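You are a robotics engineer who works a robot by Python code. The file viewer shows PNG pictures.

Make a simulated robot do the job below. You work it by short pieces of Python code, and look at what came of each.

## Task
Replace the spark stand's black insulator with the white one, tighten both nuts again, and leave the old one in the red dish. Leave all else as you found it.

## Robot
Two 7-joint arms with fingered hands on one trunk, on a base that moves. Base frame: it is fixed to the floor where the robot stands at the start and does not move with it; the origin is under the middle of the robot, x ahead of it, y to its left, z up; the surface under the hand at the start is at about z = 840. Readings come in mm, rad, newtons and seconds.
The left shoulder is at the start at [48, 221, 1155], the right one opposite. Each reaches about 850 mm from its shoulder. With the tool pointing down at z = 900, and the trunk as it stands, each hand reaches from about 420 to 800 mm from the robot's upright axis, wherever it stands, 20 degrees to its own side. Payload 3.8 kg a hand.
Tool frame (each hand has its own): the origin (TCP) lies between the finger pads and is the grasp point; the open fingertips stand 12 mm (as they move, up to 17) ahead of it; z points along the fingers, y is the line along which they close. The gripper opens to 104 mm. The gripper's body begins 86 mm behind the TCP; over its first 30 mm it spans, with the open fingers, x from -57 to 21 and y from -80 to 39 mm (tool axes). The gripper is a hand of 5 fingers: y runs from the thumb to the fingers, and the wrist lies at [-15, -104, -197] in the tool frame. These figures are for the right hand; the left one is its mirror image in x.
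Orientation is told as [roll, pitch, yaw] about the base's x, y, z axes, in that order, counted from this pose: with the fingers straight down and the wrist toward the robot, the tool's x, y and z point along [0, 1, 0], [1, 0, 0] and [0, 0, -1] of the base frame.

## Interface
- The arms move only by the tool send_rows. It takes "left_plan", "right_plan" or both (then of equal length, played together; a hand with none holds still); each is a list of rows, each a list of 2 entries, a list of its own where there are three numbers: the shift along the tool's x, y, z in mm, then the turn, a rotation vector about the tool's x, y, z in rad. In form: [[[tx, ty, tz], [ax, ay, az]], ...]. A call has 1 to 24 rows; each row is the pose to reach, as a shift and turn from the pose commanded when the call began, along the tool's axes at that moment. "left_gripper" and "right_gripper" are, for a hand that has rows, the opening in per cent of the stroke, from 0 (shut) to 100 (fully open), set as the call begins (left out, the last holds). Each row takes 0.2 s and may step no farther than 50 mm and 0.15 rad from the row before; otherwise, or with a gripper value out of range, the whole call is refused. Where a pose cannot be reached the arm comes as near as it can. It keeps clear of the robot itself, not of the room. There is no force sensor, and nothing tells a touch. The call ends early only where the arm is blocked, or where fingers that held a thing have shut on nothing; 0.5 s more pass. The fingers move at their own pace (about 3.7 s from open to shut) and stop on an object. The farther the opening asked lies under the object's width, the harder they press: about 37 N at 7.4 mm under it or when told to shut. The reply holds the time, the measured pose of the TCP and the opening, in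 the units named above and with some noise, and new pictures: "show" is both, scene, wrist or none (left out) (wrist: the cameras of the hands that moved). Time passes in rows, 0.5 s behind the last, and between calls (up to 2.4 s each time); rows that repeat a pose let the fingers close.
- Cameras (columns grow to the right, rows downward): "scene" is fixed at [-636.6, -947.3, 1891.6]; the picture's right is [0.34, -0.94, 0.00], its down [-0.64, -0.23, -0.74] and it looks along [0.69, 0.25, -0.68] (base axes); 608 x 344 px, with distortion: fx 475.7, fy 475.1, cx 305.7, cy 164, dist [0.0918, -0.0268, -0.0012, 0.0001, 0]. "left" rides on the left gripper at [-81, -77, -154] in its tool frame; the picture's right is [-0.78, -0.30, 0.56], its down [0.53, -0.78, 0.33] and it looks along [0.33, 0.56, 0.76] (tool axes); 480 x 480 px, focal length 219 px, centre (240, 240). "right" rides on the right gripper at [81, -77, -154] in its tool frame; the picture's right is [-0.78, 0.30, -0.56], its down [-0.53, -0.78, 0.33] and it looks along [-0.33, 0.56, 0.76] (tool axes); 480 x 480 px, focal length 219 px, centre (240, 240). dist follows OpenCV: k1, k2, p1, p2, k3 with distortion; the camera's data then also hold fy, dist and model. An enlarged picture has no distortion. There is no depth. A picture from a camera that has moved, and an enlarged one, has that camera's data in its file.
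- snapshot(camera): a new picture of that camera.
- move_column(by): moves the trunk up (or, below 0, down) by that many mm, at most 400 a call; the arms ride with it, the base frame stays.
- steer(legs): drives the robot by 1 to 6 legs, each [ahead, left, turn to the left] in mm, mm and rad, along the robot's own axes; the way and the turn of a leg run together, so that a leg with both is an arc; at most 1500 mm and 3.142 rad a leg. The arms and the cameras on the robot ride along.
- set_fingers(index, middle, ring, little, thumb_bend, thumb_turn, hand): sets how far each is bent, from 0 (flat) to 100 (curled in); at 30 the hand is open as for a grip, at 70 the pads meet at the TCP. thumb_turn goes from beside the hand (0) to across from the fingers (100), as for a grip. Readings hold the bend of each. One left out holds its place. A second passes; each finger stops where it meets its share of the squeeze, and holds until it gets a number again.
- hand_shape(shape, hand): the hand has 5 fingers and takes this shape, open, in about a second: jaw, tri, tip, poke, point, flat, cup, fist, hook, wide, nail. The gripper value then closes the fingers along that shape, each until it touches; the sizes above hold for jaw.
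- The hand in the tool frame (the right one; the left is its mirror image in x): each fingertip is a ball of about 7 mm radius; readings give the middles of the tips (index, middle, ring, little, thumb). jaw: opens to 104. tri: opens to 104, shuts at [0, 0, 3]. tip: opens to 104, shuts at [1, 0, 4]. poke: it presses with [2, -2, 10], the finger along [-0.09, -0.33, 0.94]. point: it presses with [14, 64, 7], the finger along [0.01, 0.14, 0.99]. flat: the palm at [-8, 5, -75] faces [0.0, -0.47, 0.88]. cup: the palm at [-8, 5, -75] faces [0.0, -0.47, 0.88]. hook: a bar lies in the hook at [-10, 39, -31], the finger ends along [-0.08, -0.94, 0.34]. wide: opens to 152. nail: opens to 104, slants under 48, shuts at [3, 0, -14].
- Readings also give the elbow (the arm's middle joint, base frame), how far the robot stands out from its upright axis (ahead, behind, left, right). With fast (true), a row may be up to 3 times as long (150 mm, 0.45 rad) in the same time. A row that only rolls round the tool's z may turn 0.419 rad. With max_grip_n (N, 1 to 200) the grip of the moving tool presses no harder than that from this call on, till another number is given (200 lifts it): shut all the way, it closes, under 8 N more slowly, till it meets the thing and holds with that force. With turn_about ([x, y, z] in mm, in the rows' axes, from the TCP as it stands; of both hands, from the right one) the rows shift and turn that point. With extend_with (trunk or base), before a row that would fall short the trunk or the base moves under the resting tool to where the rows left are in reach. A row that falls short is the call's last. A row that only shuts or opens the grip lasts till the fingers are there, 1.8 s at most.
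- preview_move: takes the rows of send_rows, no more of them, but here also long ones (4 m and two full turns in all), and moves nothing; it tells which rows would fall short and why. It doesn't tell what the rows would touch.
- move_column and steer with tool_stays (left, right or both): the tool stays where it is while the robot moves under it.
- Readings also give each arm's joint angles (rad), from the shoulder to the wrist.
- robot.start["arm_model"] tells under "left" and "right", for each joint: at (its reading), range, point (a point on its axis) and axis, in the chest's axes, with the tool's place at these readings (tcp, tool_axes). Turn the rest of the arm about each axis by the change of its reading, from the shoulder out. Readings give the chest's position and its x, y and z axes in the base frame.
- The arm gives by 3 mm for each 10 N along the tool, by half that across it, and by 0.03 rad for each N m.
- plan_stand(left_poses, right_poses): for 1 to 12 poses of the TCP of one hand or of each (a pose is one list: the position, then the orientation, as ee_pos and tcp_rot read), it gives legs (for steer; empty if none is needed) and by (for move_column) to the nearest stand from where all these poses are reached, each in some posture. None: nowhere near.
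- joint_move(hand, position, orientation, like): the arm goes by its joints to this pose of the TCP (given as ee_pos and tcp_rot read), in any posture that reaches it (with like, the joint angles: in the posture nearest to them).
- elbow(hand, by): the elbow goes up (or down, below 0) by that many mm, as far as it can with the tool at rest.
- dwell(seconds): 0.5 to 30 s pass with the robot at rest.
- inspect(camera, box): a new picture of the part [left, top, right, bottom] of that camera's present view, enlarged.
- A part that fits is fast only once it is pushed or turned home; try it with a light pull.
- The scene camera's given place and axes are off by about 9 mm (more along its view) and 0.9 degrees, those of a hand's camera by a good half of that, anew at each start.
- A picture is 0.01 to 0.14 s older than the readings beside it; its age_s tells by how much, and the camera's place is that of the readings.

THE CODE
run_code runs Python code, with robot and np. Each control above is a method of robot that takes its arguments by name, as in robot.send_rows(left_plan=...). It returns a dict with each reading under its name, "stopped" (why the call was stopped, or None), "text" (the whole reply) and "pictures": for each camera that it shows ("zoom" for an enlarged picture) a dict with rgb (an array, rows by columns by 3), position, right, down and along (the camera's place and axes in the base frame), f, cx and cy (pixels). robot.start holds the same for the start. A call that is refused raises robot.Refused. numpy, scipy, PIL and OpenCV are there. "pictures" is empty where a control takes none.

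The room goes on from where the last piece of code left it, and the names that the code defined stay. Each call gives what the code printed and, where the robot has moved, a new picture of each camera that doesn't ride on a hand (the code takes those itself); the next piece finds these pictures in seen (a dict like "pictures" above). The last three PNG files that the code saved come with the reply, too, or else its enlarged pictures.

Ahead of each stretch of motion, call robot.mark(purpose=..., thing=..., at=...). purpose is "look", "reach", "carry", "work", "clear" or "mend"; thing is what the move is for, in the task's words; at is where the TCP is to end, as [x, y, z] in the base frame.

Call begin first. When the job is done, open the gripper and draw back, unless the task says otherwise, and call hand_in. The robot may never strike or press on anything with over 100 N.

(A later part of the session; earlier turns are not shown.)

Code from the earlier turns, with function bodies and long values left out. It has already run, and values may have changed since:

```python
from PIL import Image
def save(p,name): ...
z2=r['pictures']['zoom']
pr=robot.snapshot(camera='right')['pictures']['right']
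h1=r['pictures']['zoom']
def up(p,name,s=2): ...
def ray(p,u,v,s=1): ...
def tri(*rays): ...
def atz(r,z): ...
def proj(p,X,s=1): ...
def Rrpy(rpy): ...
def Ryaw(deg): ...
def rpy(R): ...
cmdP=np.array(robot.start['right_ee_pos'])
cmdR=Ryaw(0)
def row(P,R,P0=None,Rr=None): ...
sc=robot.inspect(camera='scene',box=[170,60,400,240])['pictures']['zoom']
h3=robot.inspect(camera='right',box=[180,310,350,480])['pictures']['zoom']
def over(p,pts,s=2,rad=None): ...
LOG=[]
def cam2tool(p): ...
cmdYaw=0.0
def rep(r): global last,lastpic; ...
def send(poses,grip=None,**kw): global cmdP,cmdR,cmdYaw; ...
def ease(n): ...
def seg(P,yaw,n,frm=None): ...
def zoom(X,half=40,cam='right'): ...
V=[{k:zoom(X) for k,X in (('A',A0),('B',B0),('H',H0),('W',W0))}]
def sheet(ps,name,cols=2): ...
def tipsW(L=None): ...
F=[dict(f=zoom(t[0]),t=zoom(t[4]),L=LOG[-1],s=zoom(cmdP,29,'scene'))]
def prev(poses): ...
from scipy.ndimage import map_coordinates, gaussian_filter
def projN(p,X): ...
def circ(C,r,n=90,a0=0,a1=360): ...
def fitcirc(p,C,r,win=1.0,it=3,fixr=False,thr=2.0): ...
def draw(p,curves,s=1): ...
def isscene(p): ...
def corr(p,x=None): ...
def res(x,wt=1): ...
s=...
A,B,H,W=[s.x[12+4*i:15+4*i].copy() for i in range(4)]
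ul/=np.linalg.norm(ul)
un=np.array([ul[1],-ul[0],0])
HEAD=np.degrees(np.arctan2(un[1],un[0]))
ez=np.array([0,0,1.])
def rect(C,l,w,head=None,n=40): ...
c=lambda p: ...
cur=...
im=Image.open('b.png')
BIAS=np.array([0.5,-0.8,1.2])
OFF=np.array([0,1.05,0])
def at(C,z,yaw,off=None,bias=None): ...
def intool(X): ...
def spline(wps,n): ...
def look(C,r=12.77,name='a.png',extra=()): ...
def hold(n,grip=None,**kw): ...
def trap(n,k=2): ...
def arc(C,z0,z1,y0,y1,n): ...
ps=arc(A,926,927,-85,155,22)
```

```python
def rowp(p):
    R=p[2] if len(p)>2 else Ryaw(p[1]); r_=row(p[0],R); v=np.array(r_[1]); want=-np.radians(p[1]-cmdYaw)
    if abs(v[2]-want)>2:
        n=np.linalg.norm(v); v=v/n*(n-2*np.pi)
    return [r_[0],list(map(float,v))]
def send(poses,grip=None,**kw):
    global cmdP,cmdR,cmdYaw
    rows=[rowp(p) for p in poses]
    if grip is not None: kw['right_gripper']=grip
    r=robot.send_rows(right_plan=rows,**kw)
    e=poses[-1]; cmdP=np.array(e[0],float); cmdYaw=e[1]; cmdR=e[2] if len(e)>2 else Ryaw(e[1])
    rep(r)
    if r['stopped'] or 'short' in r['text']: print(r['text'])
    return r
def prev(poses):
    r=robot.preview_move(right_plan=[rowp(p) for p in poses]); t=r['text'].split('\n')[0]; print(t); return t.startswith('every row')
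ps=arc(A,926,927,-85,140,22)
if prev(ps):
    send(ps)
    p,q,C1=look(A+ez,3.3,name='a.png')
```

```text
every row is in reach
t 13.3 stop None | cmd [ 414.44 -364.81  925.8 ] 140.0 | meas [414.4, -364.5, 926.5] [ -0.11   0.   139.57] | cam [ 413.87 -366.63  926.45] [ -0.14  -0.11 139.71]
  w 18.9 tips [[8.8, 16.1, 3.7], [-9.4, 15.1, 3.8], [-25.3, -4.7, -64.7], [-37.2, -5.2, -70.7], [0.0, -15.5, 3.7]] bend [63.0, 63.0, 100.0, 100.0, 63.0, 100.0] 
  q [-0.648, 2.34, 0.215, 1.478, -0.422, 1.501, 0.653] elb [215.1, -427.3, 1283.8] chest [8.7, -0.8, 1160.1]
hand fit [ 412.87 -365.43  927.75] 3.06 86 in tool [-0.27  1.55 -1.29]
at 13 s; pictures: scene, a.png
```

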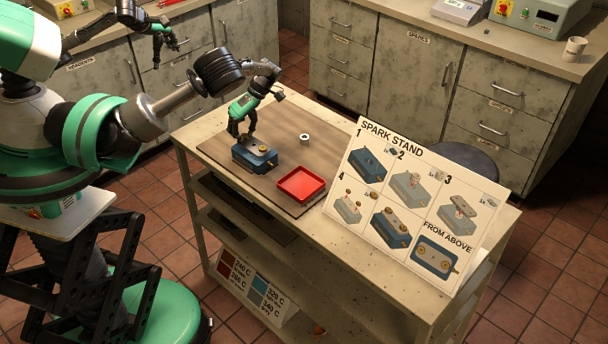

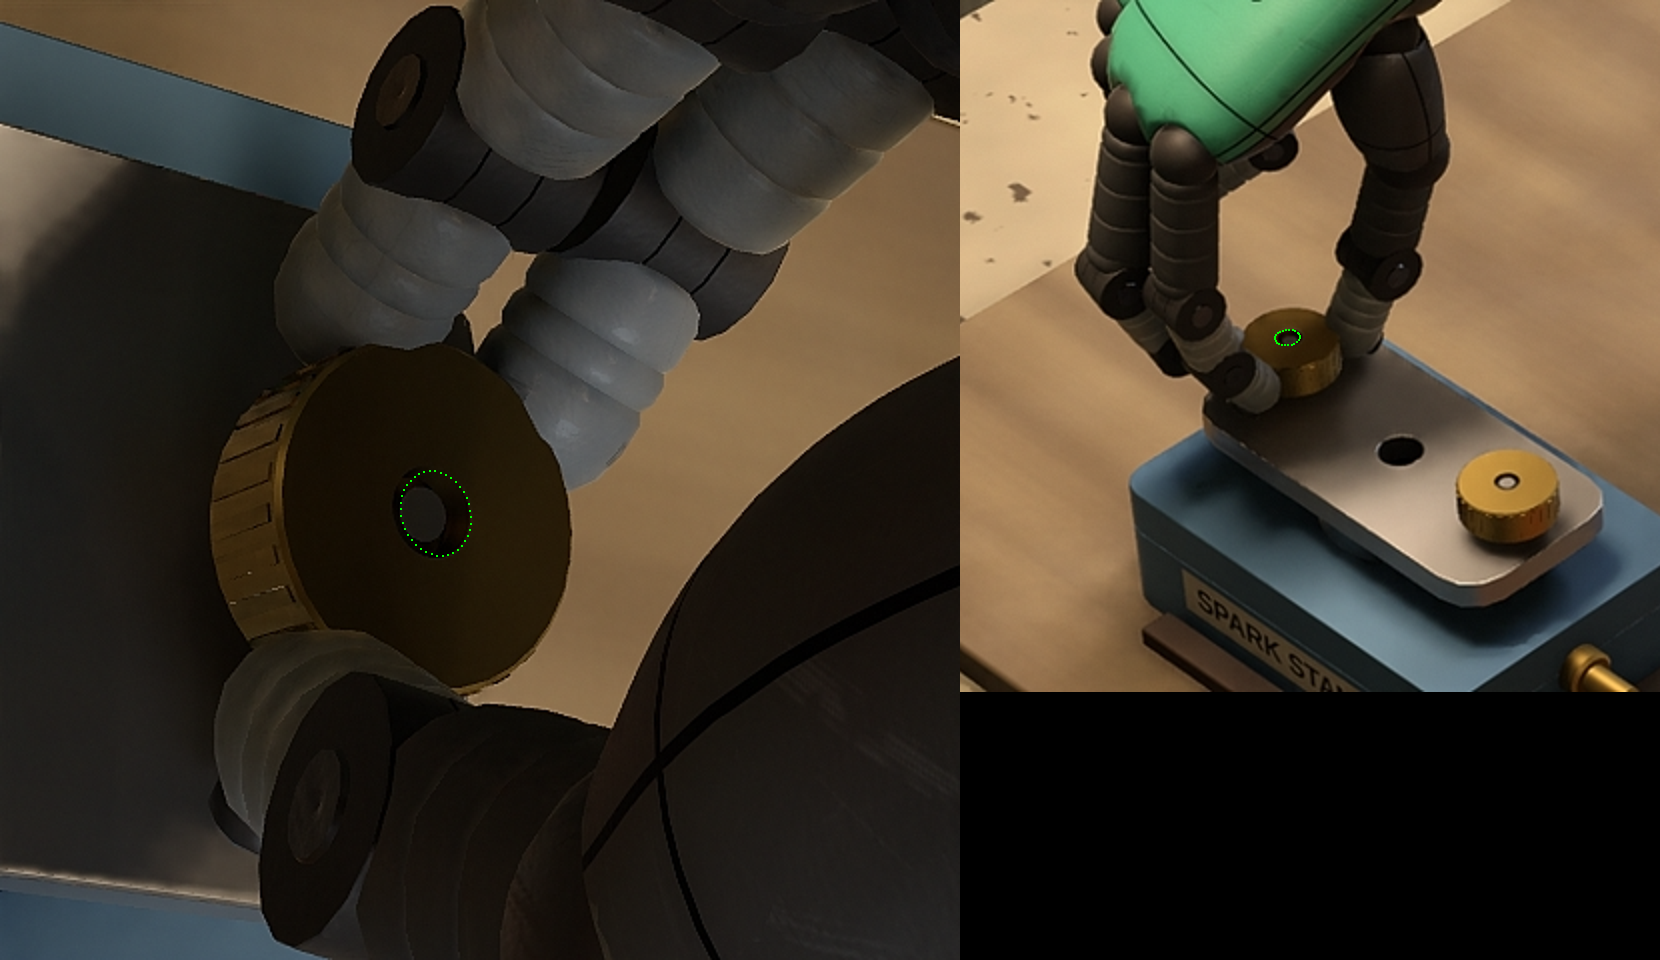

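```python
def zavg(X,n=4,half=40,cam='right'):
    ps_=[zoom(X,half,cam) for i in range(n)]; q_=dict(ps_[0]); q_['rgb']=np.mean([a['rgb'] for a in ps_],0); return c(q_)
def ortho(p,C,half=16,res=0.05,gam=True,R=None):
    """top view of plane z=C[2]; picture right = -y, up = +x (or tool axes with R)"""
    g=np.arange(-half,half,res)+res/2; Uu,Vv=np.meshgrid(g,g)
    ex,ey=(np.array([0,-1,0.]),np.array([-1,0,0.])) if R is None else (-R[:,0],-R[:,1])
    X=np.array(C)+Uu[...,None]*ex+Vv[...,None]*ey
    uv=projN(p,X.reshape(-1,3))-0.5
    v=np.stack([map_coordinates(p['rgb'][:,:,k].astype(float),[uv[:,1],uv[:,0]],order=3,mode='constant') for k in range(3)],1).reshape(len(g),len(g),3)
    v=np.clip(v,0,255)
    if gam: v=255*np.clip(v/np.percentile(v,99.5),0,1)**0.6
    return v.astype(np.uint8)
p=zavg(A); Cn,rn,n=fitcirc(p,C1+[0.2,-0.2,0],3.35,0.5); print(Cn,rn,n)
Cs,rs_,n=fitcirc(p,atz(ray(p,422,514,2),Cn[2]),2.0,0.5); print(Cs,rs_,n)
def depth(p,Cn,Cs):
    d=Cn-p['position']; h=d[:2]/np.linalg.norm(d[:2]); return float((Cn-Cs)[:2]@h/np.linalg.norm(d[:2])*-d[2])
print('depth now',depth(p,Cn,Cs))
p0=c(V[2]['A']); Cn0,r,n=fitcirc(p0,A,3.35,0.5); print(r,n); Cs0,r,n=fitcirc(p0,atz(ray(p0,165,239),A[2]),2,0.5); print(r,n,'depth before',depth(p0,Cn0,Cs0))
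sheet([ortho(p0,Cn0,8,0.025),ortho(p,Cn,8,0.025)],'a.png')
prev([at(A,927,140+a) for a in range(10,240,10)])
prev([at(A,927,140-a) for a in range(20,480,20)])
```

```text
[ 412.72 -365.76  927.75] 3.3361433641159577 104
[ 412.74 -366.55  927.75] 1.986448670647702 120
depth now 1.096782087947456
3.349220746045826 120
2.0151548465936897 120 depth before 0.4462938027448658
every row is in reach
right hand would fall short: row 15, 16, 17, 18, 19, 20 (row 15: joint 2, 7 at its end (1 is at the shoulder); short by 1.0 mm and 0.175 rad; another posture of the arm reaches the last pose; with extend_with the robot looks for a place from which the rows are in reach)
at 13 s; pictures: scene, a.png
```

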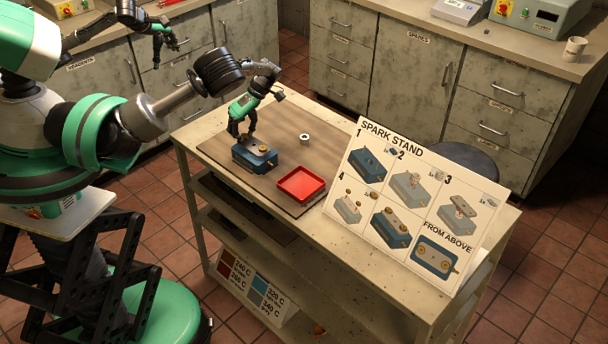

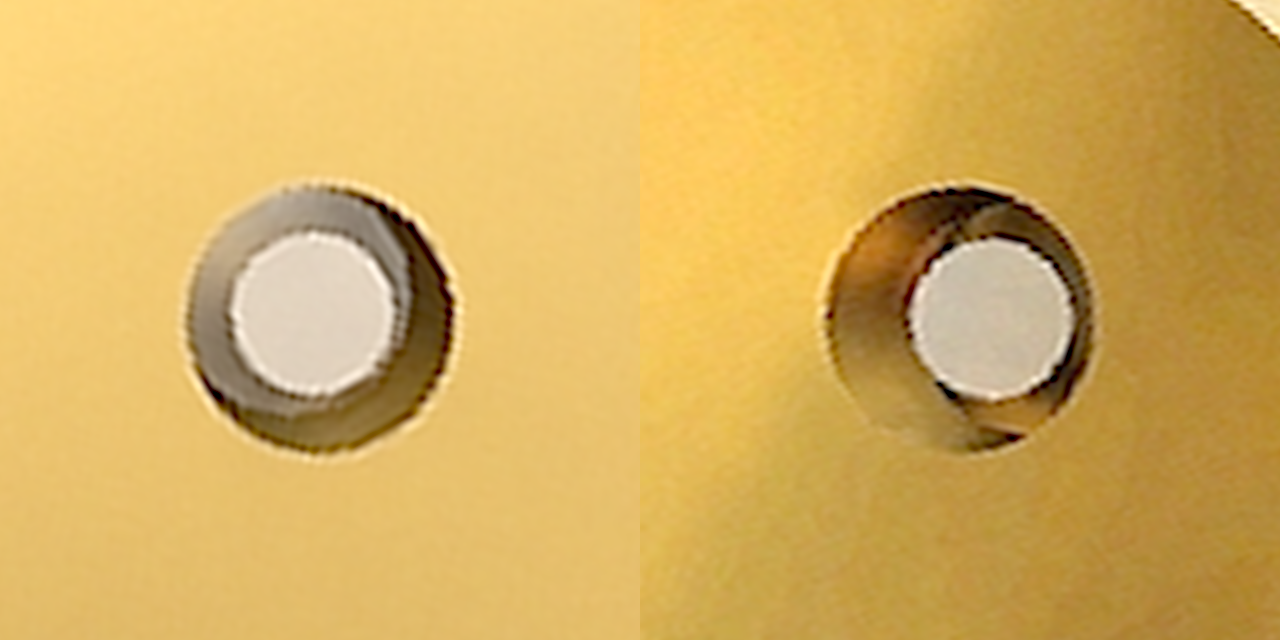

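```python
def nutmeas(C,name='a.png',show=True):
    L=LOG[-1]; p=zavg(C); q=zavg(C,2,29,'scene')
    best=None
    for dx in (-1,0,1):
        for dy in (-1,0,1):
            Cg=L['Pc']+L['Rc']@np.array([dx,1.1+dy,-1.2])
            Cn,rn,n=fitcirc(p,Cg,12.77,1.0,fixr=True)
            if best is None or n>best[1]: best=(Cn,n)
    Cn,rn,n=fitcirc(p,best[0],3.35,0.45,it=1,fixr=True)
    print('nut',Cn,best[1],n,'in tool',intool(Cn),'outer',intool(best[0]))
    im=Image.new('RGB',(1340,960)); g=lambda a:(255*(np.clip(a,0,255)/255)**0.7).astype(np.uint8)
    im.paste(Image.fromarray(g(p['rgb'])),(0,0)); im.paste(Image.fromarray(ortho(p,Cn,6,0.025,R=L['Rc'])),(0,480))
    im.paste(Image.fromarray(g(q['rgb'][:,150:458])).resize((860,960),Image.BICUBIC),(480,0)); im.save(name)
    return p,q,Cn
ps=arc(A,927,928.7,140,350,20)
if prev(ps):
    send(ps); p,q,Cn=nutmeas(A)
```

```text
every row is in reach
t 17.8 stop None | cmd [ 412.6  -363.95  927.5 ] 350.0 | meas [412.3, -363.4, 927.0] [-0.06 -0.06 -9.74] | cam [ 411.26 -363.94  927.5 ] [-0.12 -0.1  -9.76]
  w 18.9 tips [[7.4, 15.8, 4.3], [-9.4, 15.1, 3.8], [-25.3, -4.7, -64.7], [-37.2, -5.2, -70.7], [0.7, -16.3, 1.6]] bend [63.0, 63.0, 100.0, 100.0, 63.0, 100.0] 
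  q [0.276, 2.14, -0.48, 2.353, -2.101, 0.593, -1.876] elb [52.4, -477.2, 1302.6] chest [8.3, -0.7, 1159.5]
nut [ 412.88 -364.22  928.7 ] 81 113 in tool [-0.    1.65 -1.2 ] outer [-0.2   1.69 -1.2 ]
at 18 s; pictures: scene, a.png
```

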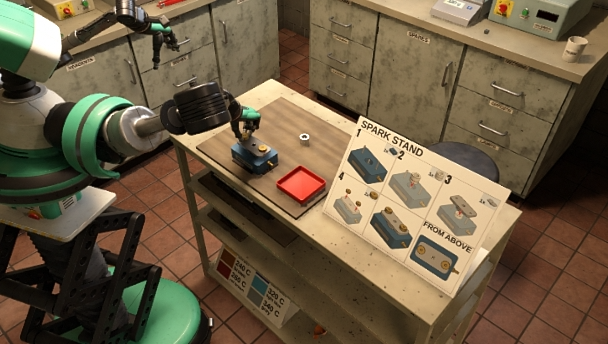

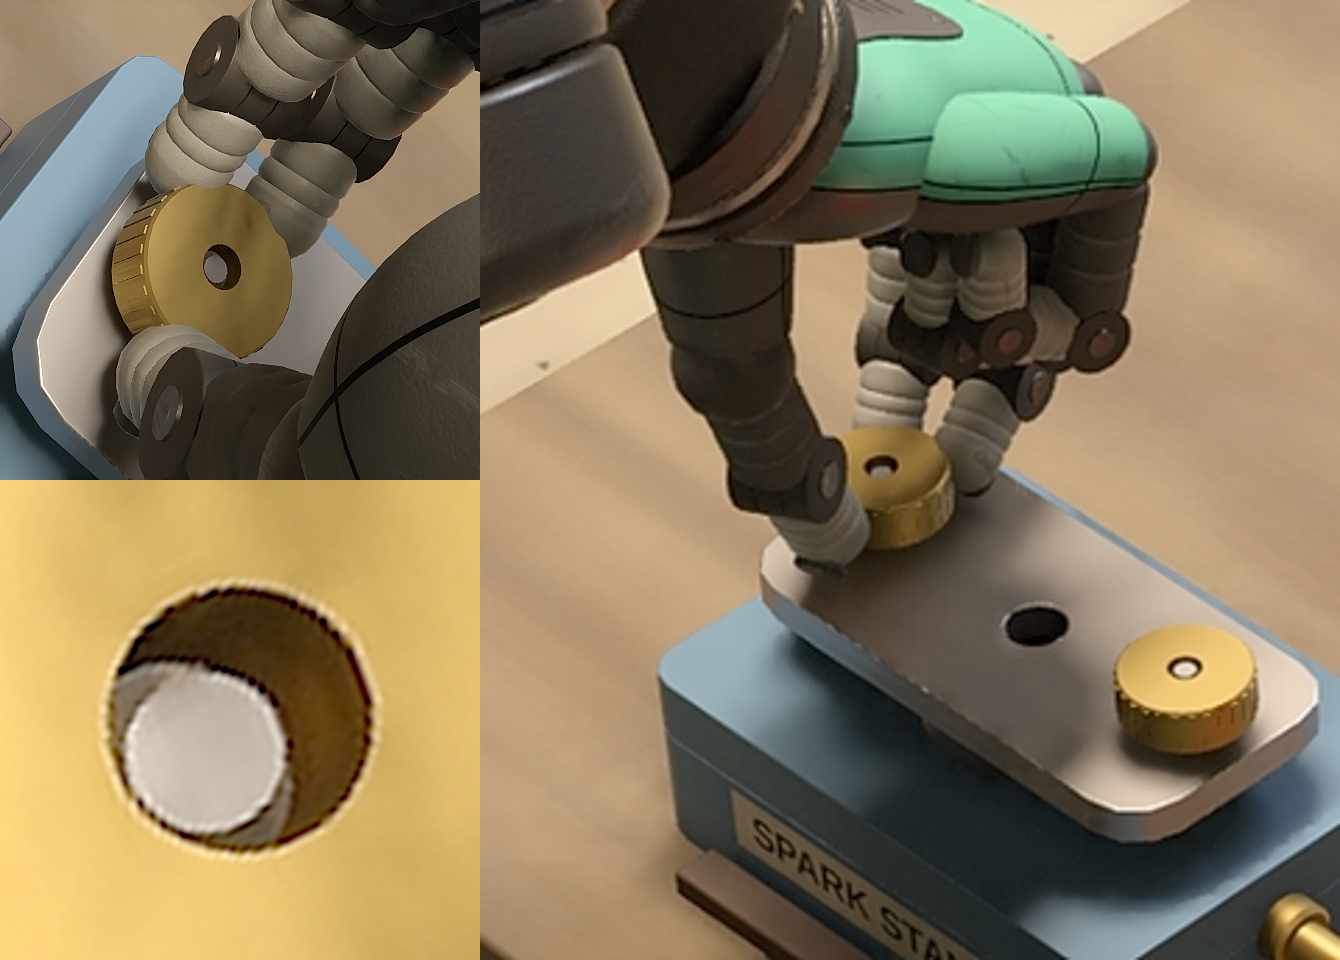

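```python
A1=np.array([414.0,-364.9,A[2]])
def here(): return (cmdP.copy(),cmdYaw,cmdR.copy())
ps=[here()]+arc(A1,928.7,927.4,350,-30,23)
if prev(ps):
    send(ps,grip=37); p,q,Cn=nutmeas(A)
    prev(arc(A1,927.4,929,-30,390,22))
```

```text
right hand would fall short: row 22 (row 22: joint 2, 5 at its end (1 is at the shoulder); short by 2.0 mm and 4.433 rad; another posture of the arm reaches the last pose; with extend_with the robot looks for a place from which the rows are in reach)
at 18 s; pictures: scene
```

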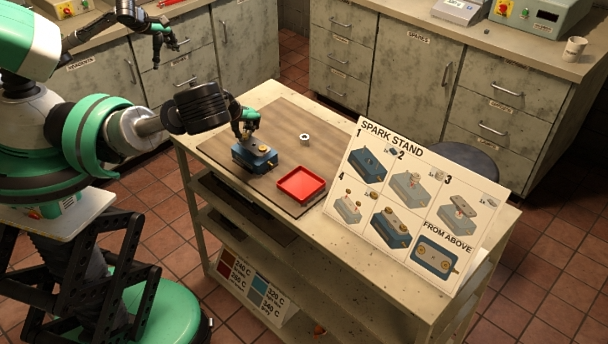

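```python
def rowp(p):
    R=p[2] if len(p)>2 else Ryaw(p[1]); r_=row(p[0],R); v=np.array(r_[1]); want=-np.radians(p[1]-cmdYaw)
    if np.linalg.norm(v[:2])<1e-7: v=np.array([0,0,want])
    elif abs(v[2]-want)>2:
        assert abs(want)<5
        n=np.linalg.norm(v); v=v/n*(n-2*np.pi)
    return [r_[0],list(map(float,v))]
ps=[here()]+arc(A1,928.7,927.4,350,-20,23)
if prev(ps):
    send(ps,grip=37); p,q,Cn=nutmeas(A)
    prev(arc(A1,927.4,929,-20,400,22))
```

```text
every row is in reach
t 25.2 stop None | cmd [ 412.51 -363.74  926.2 ] -20.0 | meas [412.3, -363.3, 926.6] [ -0.06   0.   -19.88] | cam [ 412.54 -364.07  926.2 ] [  0.06   0.02 -19.84]
  w 39.6 tips [[8.4, 26.2, 4.1], [-8.5, 26.5, 4.2], [-24.5, -6.7, -55.6], [-36.8, -7.5, -60.7], [-0.1, -28.0, 3.6]] bend [56.0, 55.0, 95.0, 96.0, 54.0, 100.0] 
  q [-0.017, 2.534, -0.344, 2.374, 0.833, -0.426, 1.934] elb [113.6, -393.9, 1382.5] chest [8.0, 0.1, 1158.4]
nut [ 414.29 -364.69  927.4 ] 91 112 in tool [ 0.01  1.86 -1.2 ] outer [-0.17  1.8  -1.2 ]
Traceback (most recent call last):
  File "code19", line 12, in <module>
    prev(arc(A1,927.4,929,-20,400,22))
    ~~~~^^^^^^^^^^^^^^^^^^^^^^^^^^^^^^
  File "code15", line 17, in prev
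    r=robot.preview_move(right_plan=[rowp(p) for p in poses]); t=r['text'].split('\n')[0]; print(t); return t.startswith('every row')
Refused: -7.208209810736581 is not a number from -6.98132 to 6.98132
at 25 s; pictures: scene, a.png
```

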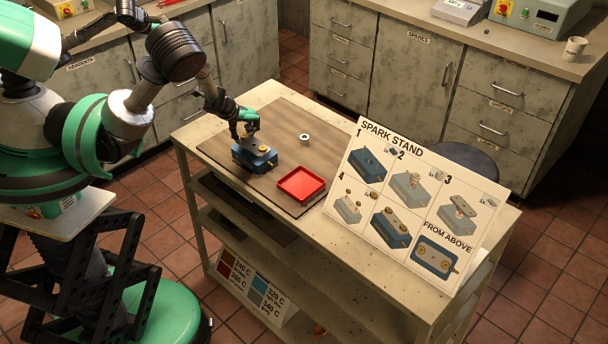

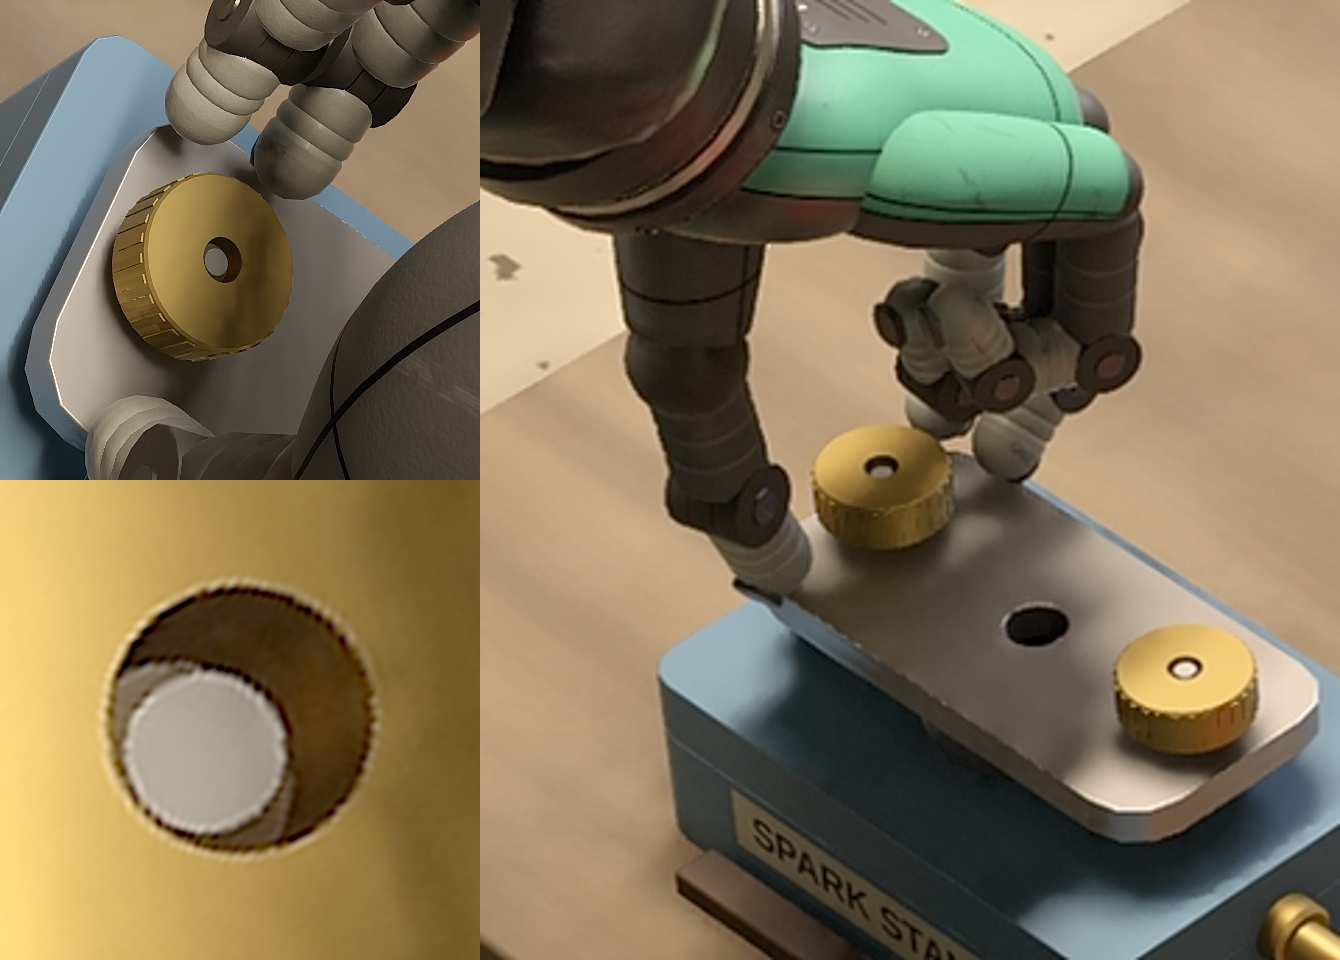

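```python
ps=[here()]+arc(A1,927.4,929.6,-20,170,19)
if prev(ps):
    send(ps,grip=15,max_grip_n=22); p,q,Cn=nutmeas(A)
```

```text
every row is in reach
t 30.5 stop None | cmd [ 414.53 -364.28  928.4 ] 170.0 | meas [414.0, -364.8, 928.4] [  0.06  -0.29 169.82] | cam [ 414.51 -365.17  928.71] [  0.09  -0.32 169.83]
  w 17.8 tips [[8.4, 15.7, 3.9], [-8.4, 16.3, 3.3], [-24.5, -5.7, -66.2], [-36.8, -4.4, -71.0], [-0.1, -17.3, 3.7]] bend [63.0, 64.0, 100.0, 100.0, 63.0, 100.0] 
  q [-0.714, 2.4, 0.34, 1.496, -0.663, 1.634, 0.347] elb [232.2, -410.1, 1280.0] chest [9.3, -1.1, 1159.4]
nut [ 413.75 -365.42  929.91] 69 116 in tool [ 0.38  0.71 -1.2 ] outer [ 0.12  0.84 -1.2 ]
at 30 s; pictures: scene, a.png
```

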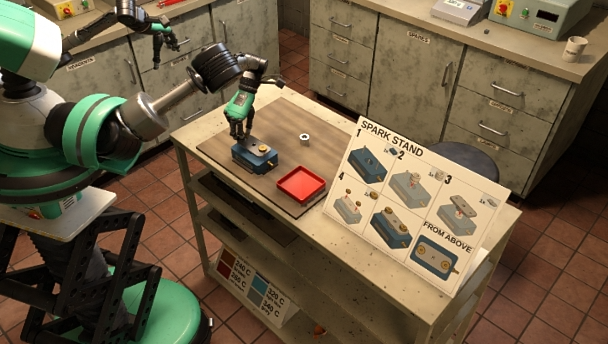

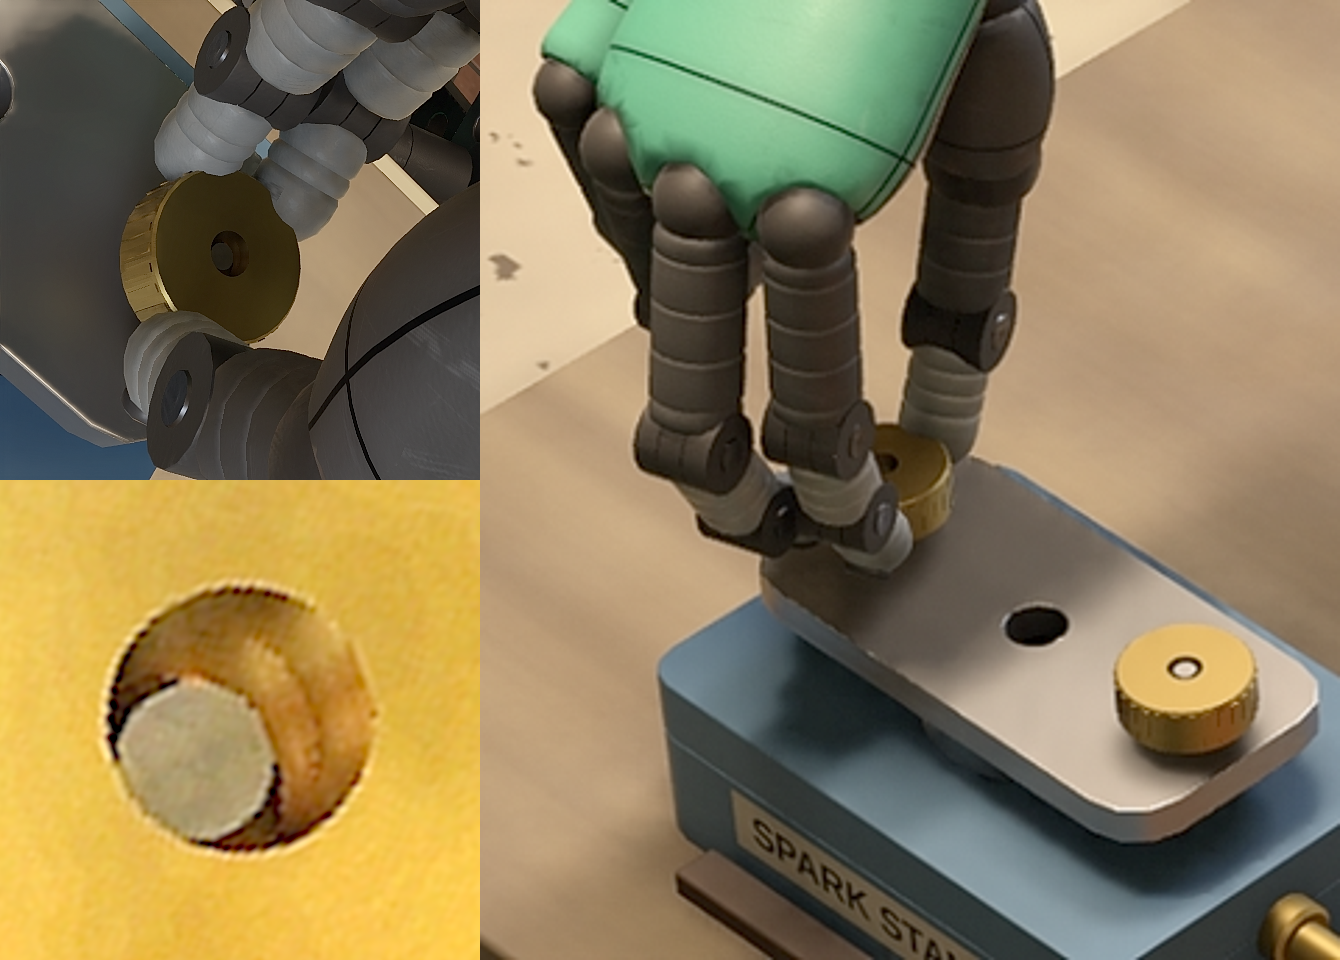

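```python
ps=arc(A1,929.6,930.8,170,375,20)
if prev(ps):
    send(ps); p,q,Cn=nutmeas(A)
```

```text
every row is in reach
t 35.0 stop None | cmd [ 412.49 -364.37  929.6 ] 375.0 | meas [412.6, -363.3, 929.7] [-0.11 -0.34 15.01] | cam [ 411.9  -364.93  930.08] [-0.05 -0.37 15.15]
  w 18.1 tips [[7.8, 14.8, 4.3], [-8.4, 16.3, 3.3], [-24.5, -5.7, -66.2], [-36.8, -4.4, -71.0], [-0.1, -17.3, 3.7]] bend [63.0, 64.0, 100.0, 100.0, 62.0, 100.0] 
  q [0.271, 2.196, -0.552, 2.241, -1.396, 0.283, -2.93] elb [50.9, -466.1, 1315.6] chest [9.0, -0.9, 1159.8]
nut [ 412.3  -364.22  931.29] 67 119 in tool [ 0.58  0.58 -1.21] outer [ 0.29  0.65 -1.21]
at 35 s; pictures: scene, a.png
```

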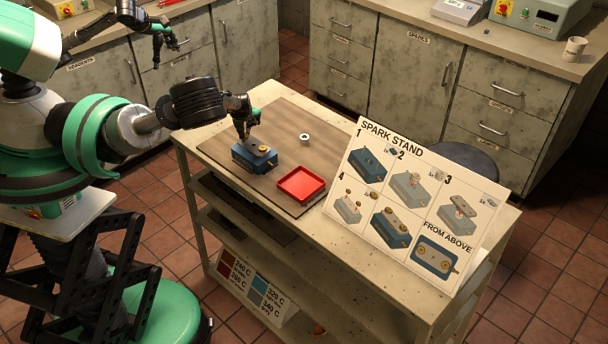

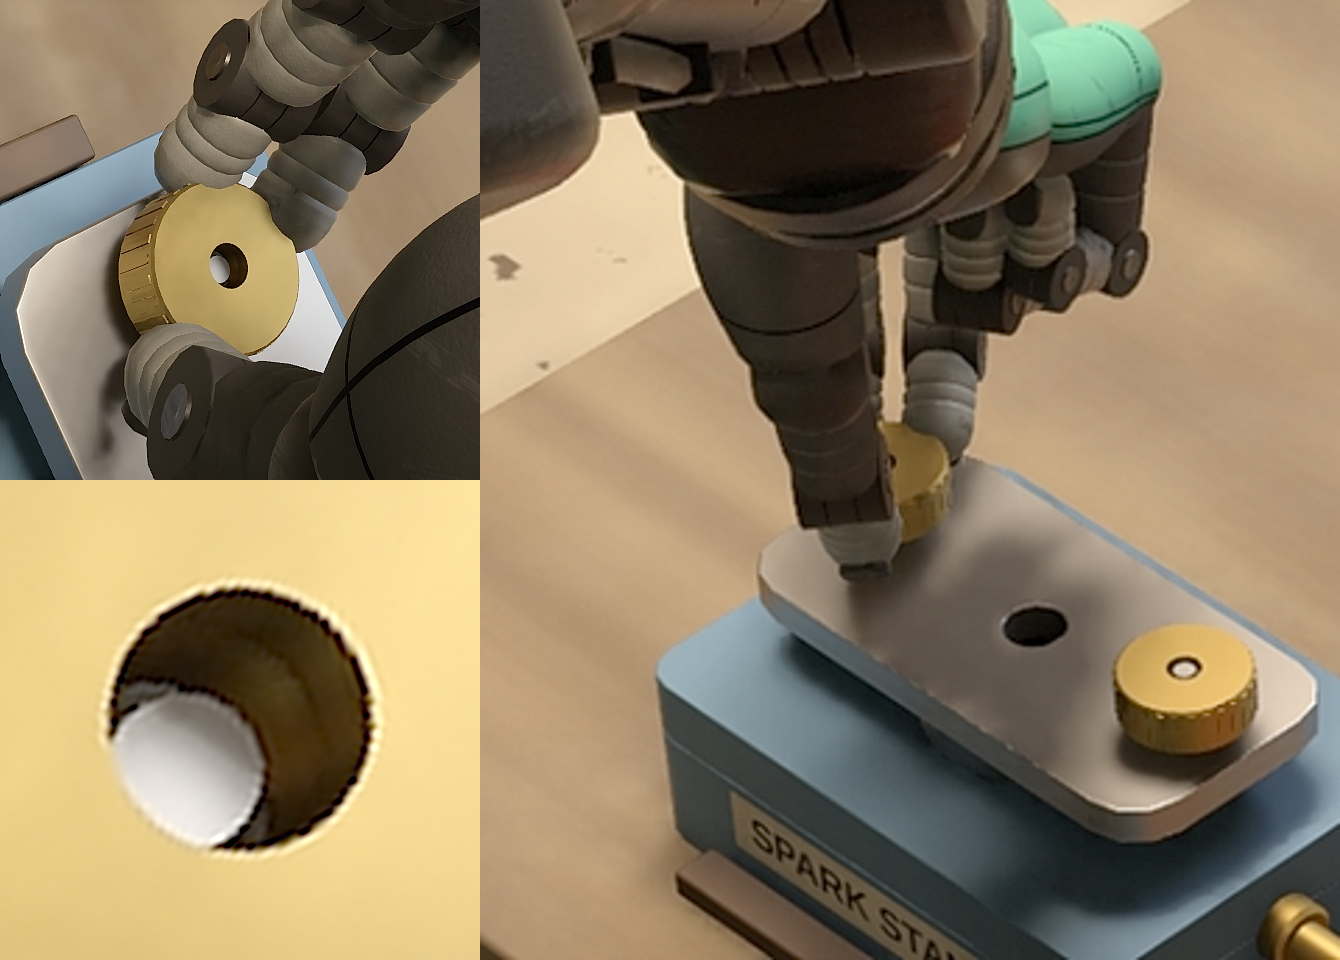

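```python
def sceneZ(q,N,zr,other):
    """height of the nut top on the stud at N, from its dark hole; stand shift taken from the plate hole"""
    Hn,r,n=fitcirc(q,H,6.1,1.5,fixr=True); sh=Hn-H
    best=[]
    for z in np.arange(zr[0],zr[1],1.0):
        C_,r,n_=fitcirc(q,np.r_[(N+sh)[:2],z],3.35,0.9,it=2,fixr=True); best.append((n_,tuple(C_)))
    n_,C_=max(best); o,d=np.array(q['position']),np.array(C_)-q['position']; d/=np.linalg.norm(d)
    X,e=tri((o,d),(N+sh,ez)); print('stand shift',sh[:2],n,'nut rise',round(X[2]-A[2],2),'fit',n_,e); return X[2]-A[2]
def unstroke(N,rise,y0=-45,y1=350,lead=1.3):
    z=925.9+rise; t=(y1-y0)/360; ym=(y0+y1)/2
    zc=cmdP[2]+BIAS[2]
    ps=[here()]+arc(N,zc,z,cmdYaw,y0,23)
    assert prev(ps); r=send(ps,grip=37); assert not r['stopped']
    ps=[here()]+arc(N,z,z+t/2,y0,ym,19)
    assert prev(ps); r=send(ps,grip=15,max_grip_n=25); assert not r['stopped']
    ps=arc(N,z+t/2,z+t+lead,ym,y1,18)
    assert prev(ps); r=send(ps); assert not r['stopped']
    return rise+t
rise=unstroke(A1,2.3,y0=-22); print('expected',rise)
p,q,Cn=nutmeas(A); sceneZ(q,A,(928,934),B)
```

```text
every row is in reach
t 42.0 stop None | cmd [ 412.53 -363.71  927.  ] -22.0 | meas [410.8, -364.1, 927.4] [ 0.4  -0.17 -9.05] | cam [ 412.21 -364.94  927.29] [ 0.4  -0.25 -8.95]
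  w 37.4 tips [[8.8, 26.0, 5.4], [-8.1, 26.1, 4.2], [-25.6, -7.5, -55.8], [-36.0, -7.9, -61.9], [-0.3, -27.4, 4.1]] bend [55.0, 56.0, 95.0, 96.0, 55.0, 100.0] 
  q [0.257, 0.161, 0.48, 2.349, -2.85, 1.888, 3.014] elb [110.2, -280.9, 872.8] chest [9.0, -1.0, 1159.2]
time: 42.0
left_ee_pos: [491.2, -76.6, 1102.2]
left_tcp_rot: [0.0, 0.0, -0.001]
left_grip_width: 103.7
left_shape: jaw
left_bend: [30.0, 30.0, 30.0, 30.0, 30.0, 97.0]
left_fingertips: [[-6.1, 58.5, 3.2], [10.7, 58.3, 3.9], [27.9, 60.3, -0.4], [43.0, 57.5, -19.2], [-0.3, -58.3, 1.5]]
left_joint angles: [1.564, 0.072, -1.011, 1.656, 0.749, -1.974, 1.173]
left_elbow: [342.3, 217.5, 1127.1]
right_ee_pos: [410.8, -364.1, 927.4]
right_tcp_rot: [0.007, -0.003, -0.158]
right_grip_width: 37.4
right_shape: tri
right_bend: [55.0, 56.0, 95.0, 96.0, 55.0, 100.0]
right_fingertips: [[8.8, 26.0, 5.4], [-8.1, 26.1, 4.2], [-25.6, -7.5, -55.8], [-36.0, -7.9, -61.9], [-0.3, -27.4, 4.1]]
right_joint angles: [0.257, 0.161, 0.48, 2.349, -2.85, 1.888, 3.014]
right_elbow: [110.2, -280.9, 872.8]
right hand out of reach, approached as far as the arm can: row 23 (row 23: joint 5, 7 at its end (1 is at the shoulder); short by 1.0 mm and 0.122 rad)
right joints allow a turn about the tool's z of: [0.0, -6.283]
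trunk travel left (down, up): [-232.0, 224.0]
robot x, y, heading: [-0.3, -2.1, -0.001]
stands out: [567.0, 328.0, 295.0, 431.0]
chest position: [9.0, -1.0, 1159.2]
chest axes: [[0.9911, 0.0001, -0.1335], [0.0, 1.0, 0.0006], [0.1335, -0.0006, 0.9911]]
every row is in reach
t 47.1 stop None | cmd [ 414.51 -364.39  927.52] 164.0 | meas [414.6, -364.0, 927.0] [  0.    -0.23 177.1 ] | cam [ 413.71 -364.65  927.5 ] [  0.05  -0.28 177.06]
  w 18.7 tips [[8.0, 16.0, 2.7], [-8.5, 15.1, 3.6], [-25.0, -4.2, -66.2], [-36.8, -5.3, -70.0], [-0.1, -16.4, 2.8]] bend [63.0, 64.0, 100.0, 100.0, 63.0, 100.0] 
  q [1.81, 1.08, -1.792, 1.525, -1.197, 2.016, 0.539] elb [211.2, -468.1, 1162.6] chest [10.8, -0.2, 1158.8]
every row is in reach
t 51.1 stop None | cmd [ 412.47 -363.92  929.33] 350.0 | meas [412.7, -365.6, 928.3] [ 0.17 -0.06  2.75] | cam [ 411.8 -364.8  928.6] [0.14 0.   2.69]
  w 18.7 tips [[9.3, 17.3, 4.2], [-9.1, 14.9, 2.6], [-25.0, -4.2, -66.2], [-36.8, -5.3, -70.0], [1.3, -16.2, 3.2]] bend [63.0, 64.0, 100.0, 100.0, 63.0, 100.0] 
  q [2.143, 1.854, -2.051, 2.302, -1.991, 1.026, -2.635] elb [3.4, -507.9, 1118.3] chest [8.0, -1.0, 1159.1]
expected 3.333333333333333
nut [ 413.29 -363.82  929.8 ] 98 120 in tool [ 0.91  1.53 -1.2 ] outer [ 0.81  1.41 -1.2 ]
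stand shift [-0.48 -1.17] 87 nut rise 3.79 fit 62 [0.19, 0.19]
at 51 s; pictures: scene, a.png
```

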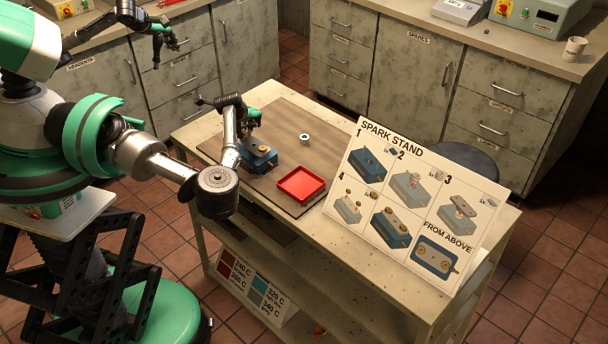

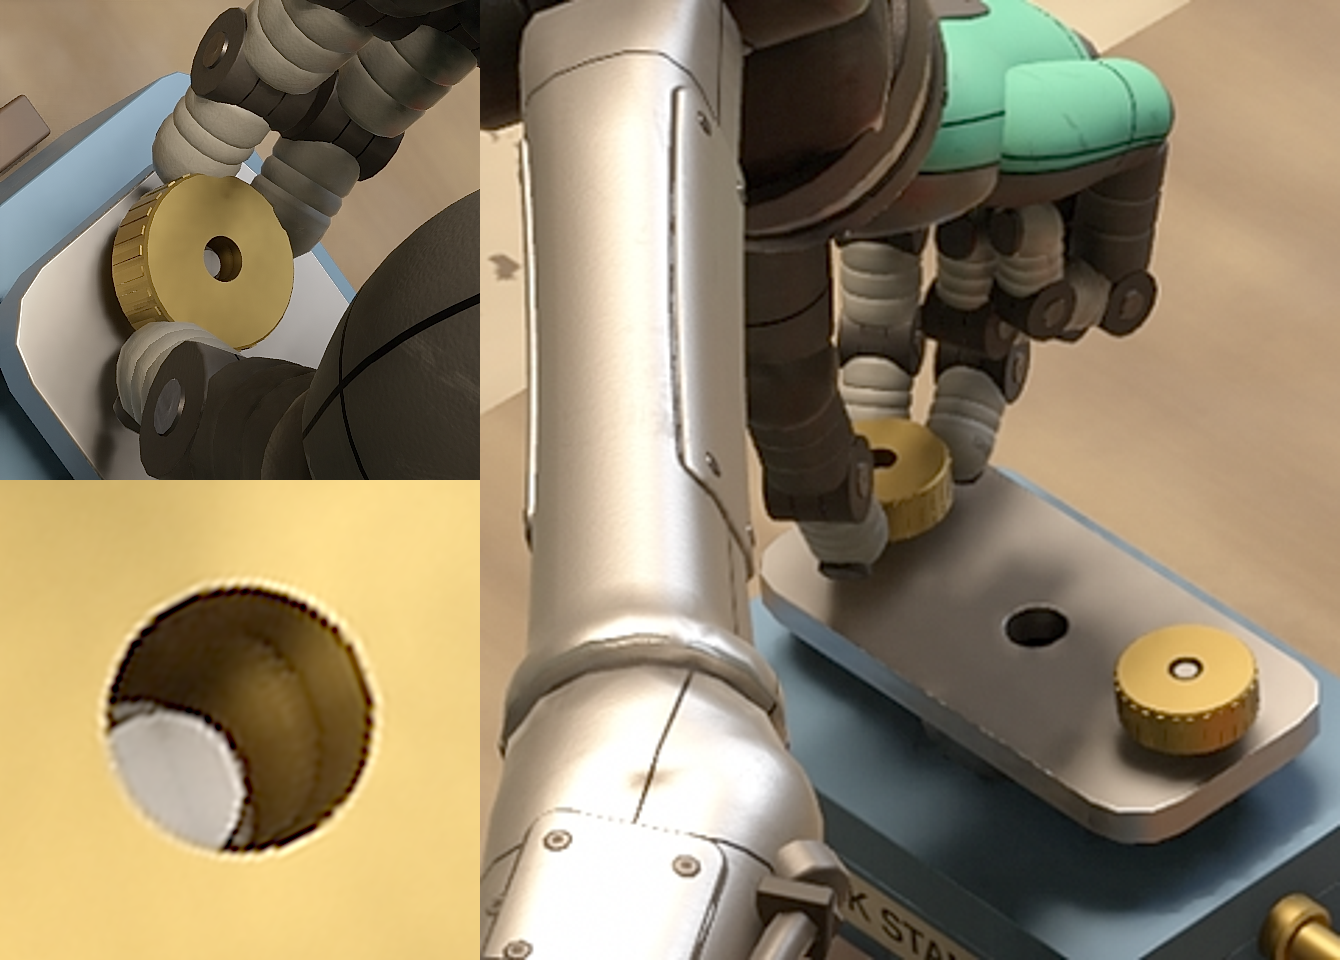

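```python
cmdYaw=362.9; cmdR=Ryaw(cmdYaw)
def studdepth(p,Cn,dr=(0,7)):
    im=gaussian_filter(p['rgb'].astype(float),(0.6,0.6,0)); out=[]
    for d in np.arange(dr[0],dr[1],0.04):
        C_=Cn-d*ez; a=circ(C_,1.85,60); b=circ(C_,2.15,60)
        o=np.array(p['position']); top=o+(b-o)*((Cn[2]-o[2])/(b[:,2]-o[2]))[:,None]; ok=np.linalg.norm(top-Cn,axis=1)<2.95
        if ok.sum()<8: continue
        f=lambda X:np.stack([map_coordinates(im[:,:,k],(projN(p,X[ok])-0.5)[:,::-1].T,order=1) for k in range(3)],1)
        out.append((float((f(a)-f(b))[:,2].mean()),d))
    sc_,d=max(out); print('rise from stud depth',round(d-0.45,2),'score',round(sc_,1)); return d-0.45
studdepth(p,Cn)
send(seg(cmdP+[0,0,2.5],cmdYaw,2))
p,q,Cn=nutmeas(A); studdepth(p,Cn); sceneZ(q,A,(928,936),B)
```

```text
rise from stud depth 3.27 score 58.0
t 51.8 stop None | cmd [ 412.47 -363.92  931.83] 362.9 | meas [412.0, -364.5, 928.9] [0.06 0.11 2.58] | cam [ 410.93 -364.89  930.59] [0.23 0.06 2.54]
  w 18.2 tips [[8.2, 17.4, 4.8], [-9.1, 15.5, 4.3], [-25.0, -4.2, -66.2], [-36.8, -5.3, -70.0], [-0.6, -15.8, 3.6]] bend [63.0, 63.0, 100.0, 100.0, 63.0, 100.0] 
  q [2.142, 1.854, -2.047, 2.306, -1.991, 1.031, -2.632] elb [3.4, -507.9, 1118.3] chest [8.5, -1.4, 1159.0]
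nut [ 412.19 -363.7   931.8 ] 83 120 in tool [ 1.14  1.31 -1.2 ] outer [ 0.98  1.34 -1.2 ]
rise from stud depth 3.31 score 53.4
stand shift [-0.42 -1.19] 92 nut rise 3.76 fit 73 [0.21, 0.21]
at 52 s; pictures: scene, a.png
```

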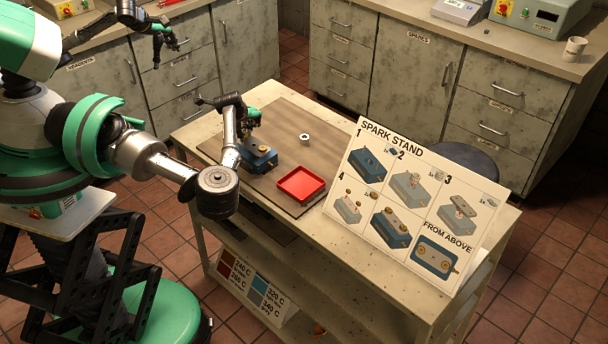

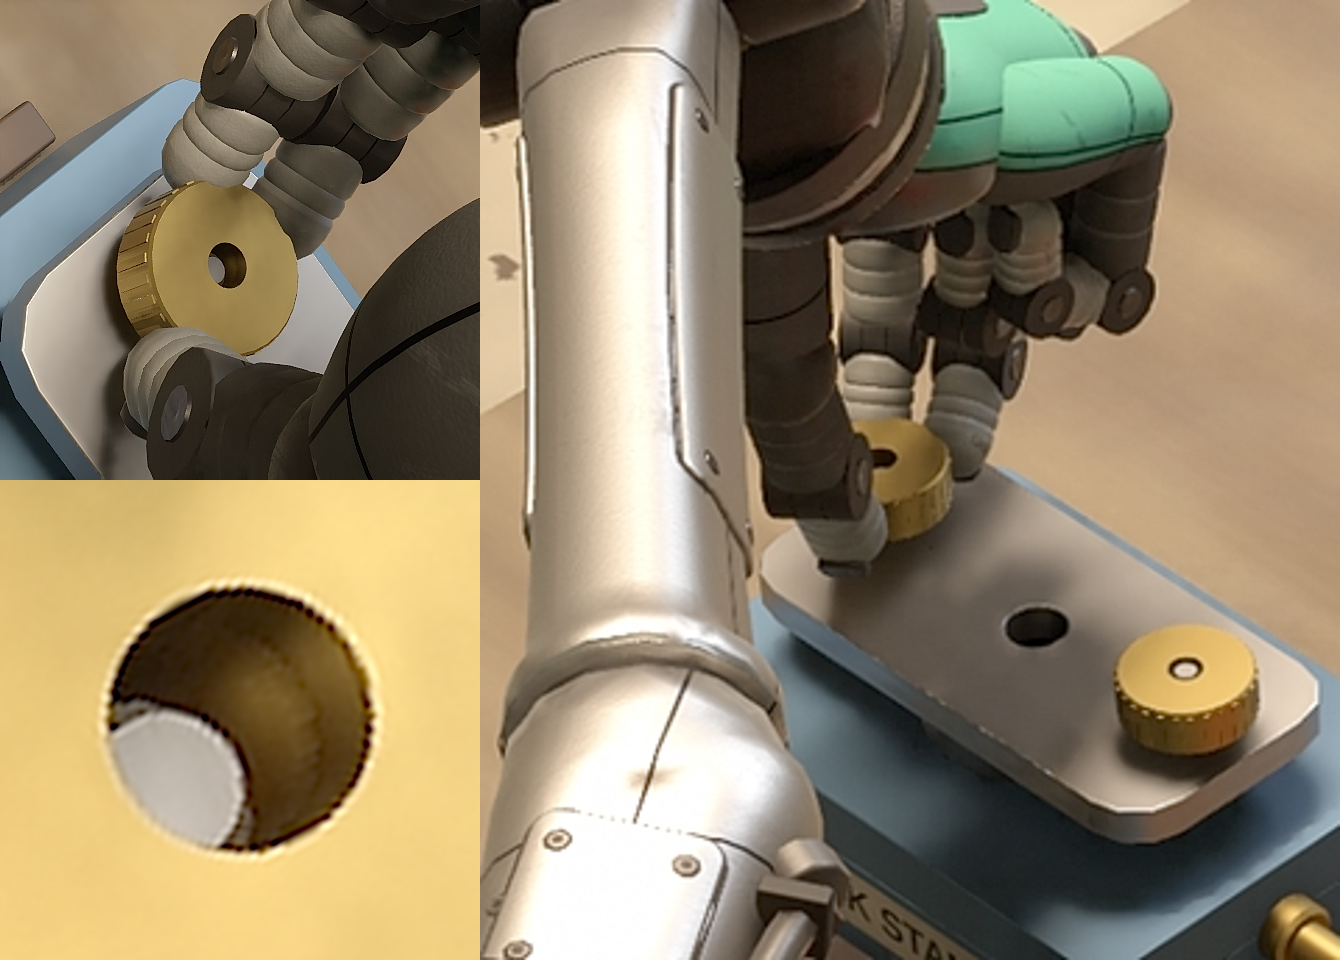

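```python
def ok(r): assert not r['stopped'] and 'short by' not in r['text'], 'call fell short or stopped'
def back(N,z,y0):
    ps=[here()]+arc(N,cmdP[2]+BIAS[2],z,cmdYaw,y0,int(np.ceil(abs(cmdYaw-y0)/17))+2)
    assert prev(ps); ok(send(ps,grip=37))
def unstroke(N,rise,y0=50,y1=350,lead=1.8,first=False,force=25):
    z=926.0+rise; t=(y1-y0)/360
    if not first: back(N,z,y0)
    ps=arc(N,z,z+t,y0,y1,23)
    ps=[(P_+ez*lead*np.clip((i-14)/7,0,1),y_) for i,(P_,y_) in enumerate(ps)]
    ps=[here()]+ps
    assert prev(ps); ok(send(ps,grip=15,max_grip_n=force))
    return rise+t
rise=unstroke(A1,3.3); print('expected',rise)
p,q,Cn=nutmeas(A); studdepth(p,Cn); sceneZ(q,A,(929,936),B)
```

```text
every row is in reach
t 57.7 stop None | cmd [ 412.83 -364.9   928.1 ] 50.0 | meas [413.6, -365.1, 930.4] [ 0.   -0.17 49.9 ] | cam [ 412.15 -365.83  929.11] [ 0.12 -0.21 50.05]
  w 38.0 tips [[8.3, 25.9, 4.6], [-7.7, 27.1, 4.2], [-25.8, -7.3, -55.0], [-35.7, -7.9, -61.9], [0.3, -27.1, 2.6]] bend [55.0, 55.0, 95.0, 96.0, 56.0, 100.0] 
  q [2.014, 1.733, -1.932, 1.99, -1.223, 1.023, 2.412] elb [31.3, -514.0, 1138.4] chest [7.6, -0.9, 1159.5]
every row is in reach
t 63.8 stop None | cmd [ 412.47 -363.92  930.73] 350.0 | meas [411.1, -363.9, 931.6] [ 0.06 -0.06 -9.8 ] | cam [ 411.81 -365.95  931.07] [ 0.07 -0.12 -9.94]
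  w 18.4 tips [[7.8, 17.4, 3.5], [-8.8, 15.8, 3.0], [-24.6, -4.6, -66.3], [-37.4, -5.6, -69.9], [1.0, -15.7, 3.3]] bend [63.0, 64.0, 100.0, 100.0, 63.0, 100.0] 
  q [2.145, 1.815, -2.063, 2.353, -2.152, 1.133, -2.309] elb [10.9, -511.0, 1122.1] chest [7.5, -0.8, 1159.2]
expected 4.133333333333333
nut [ 413.65 -365.31  932.27] 86 116 in tool [ 0.95  1.71 -1.2 ] outer [ 0.84  1.57 -1.2 ]
rise from stud depth 6.11 score 35.8
stand shift [-0.5  -1.29] 101 nut rise 6.72 fit 83 [0.11, 0.11]
at 64 s; pictures: scene, a.png
```

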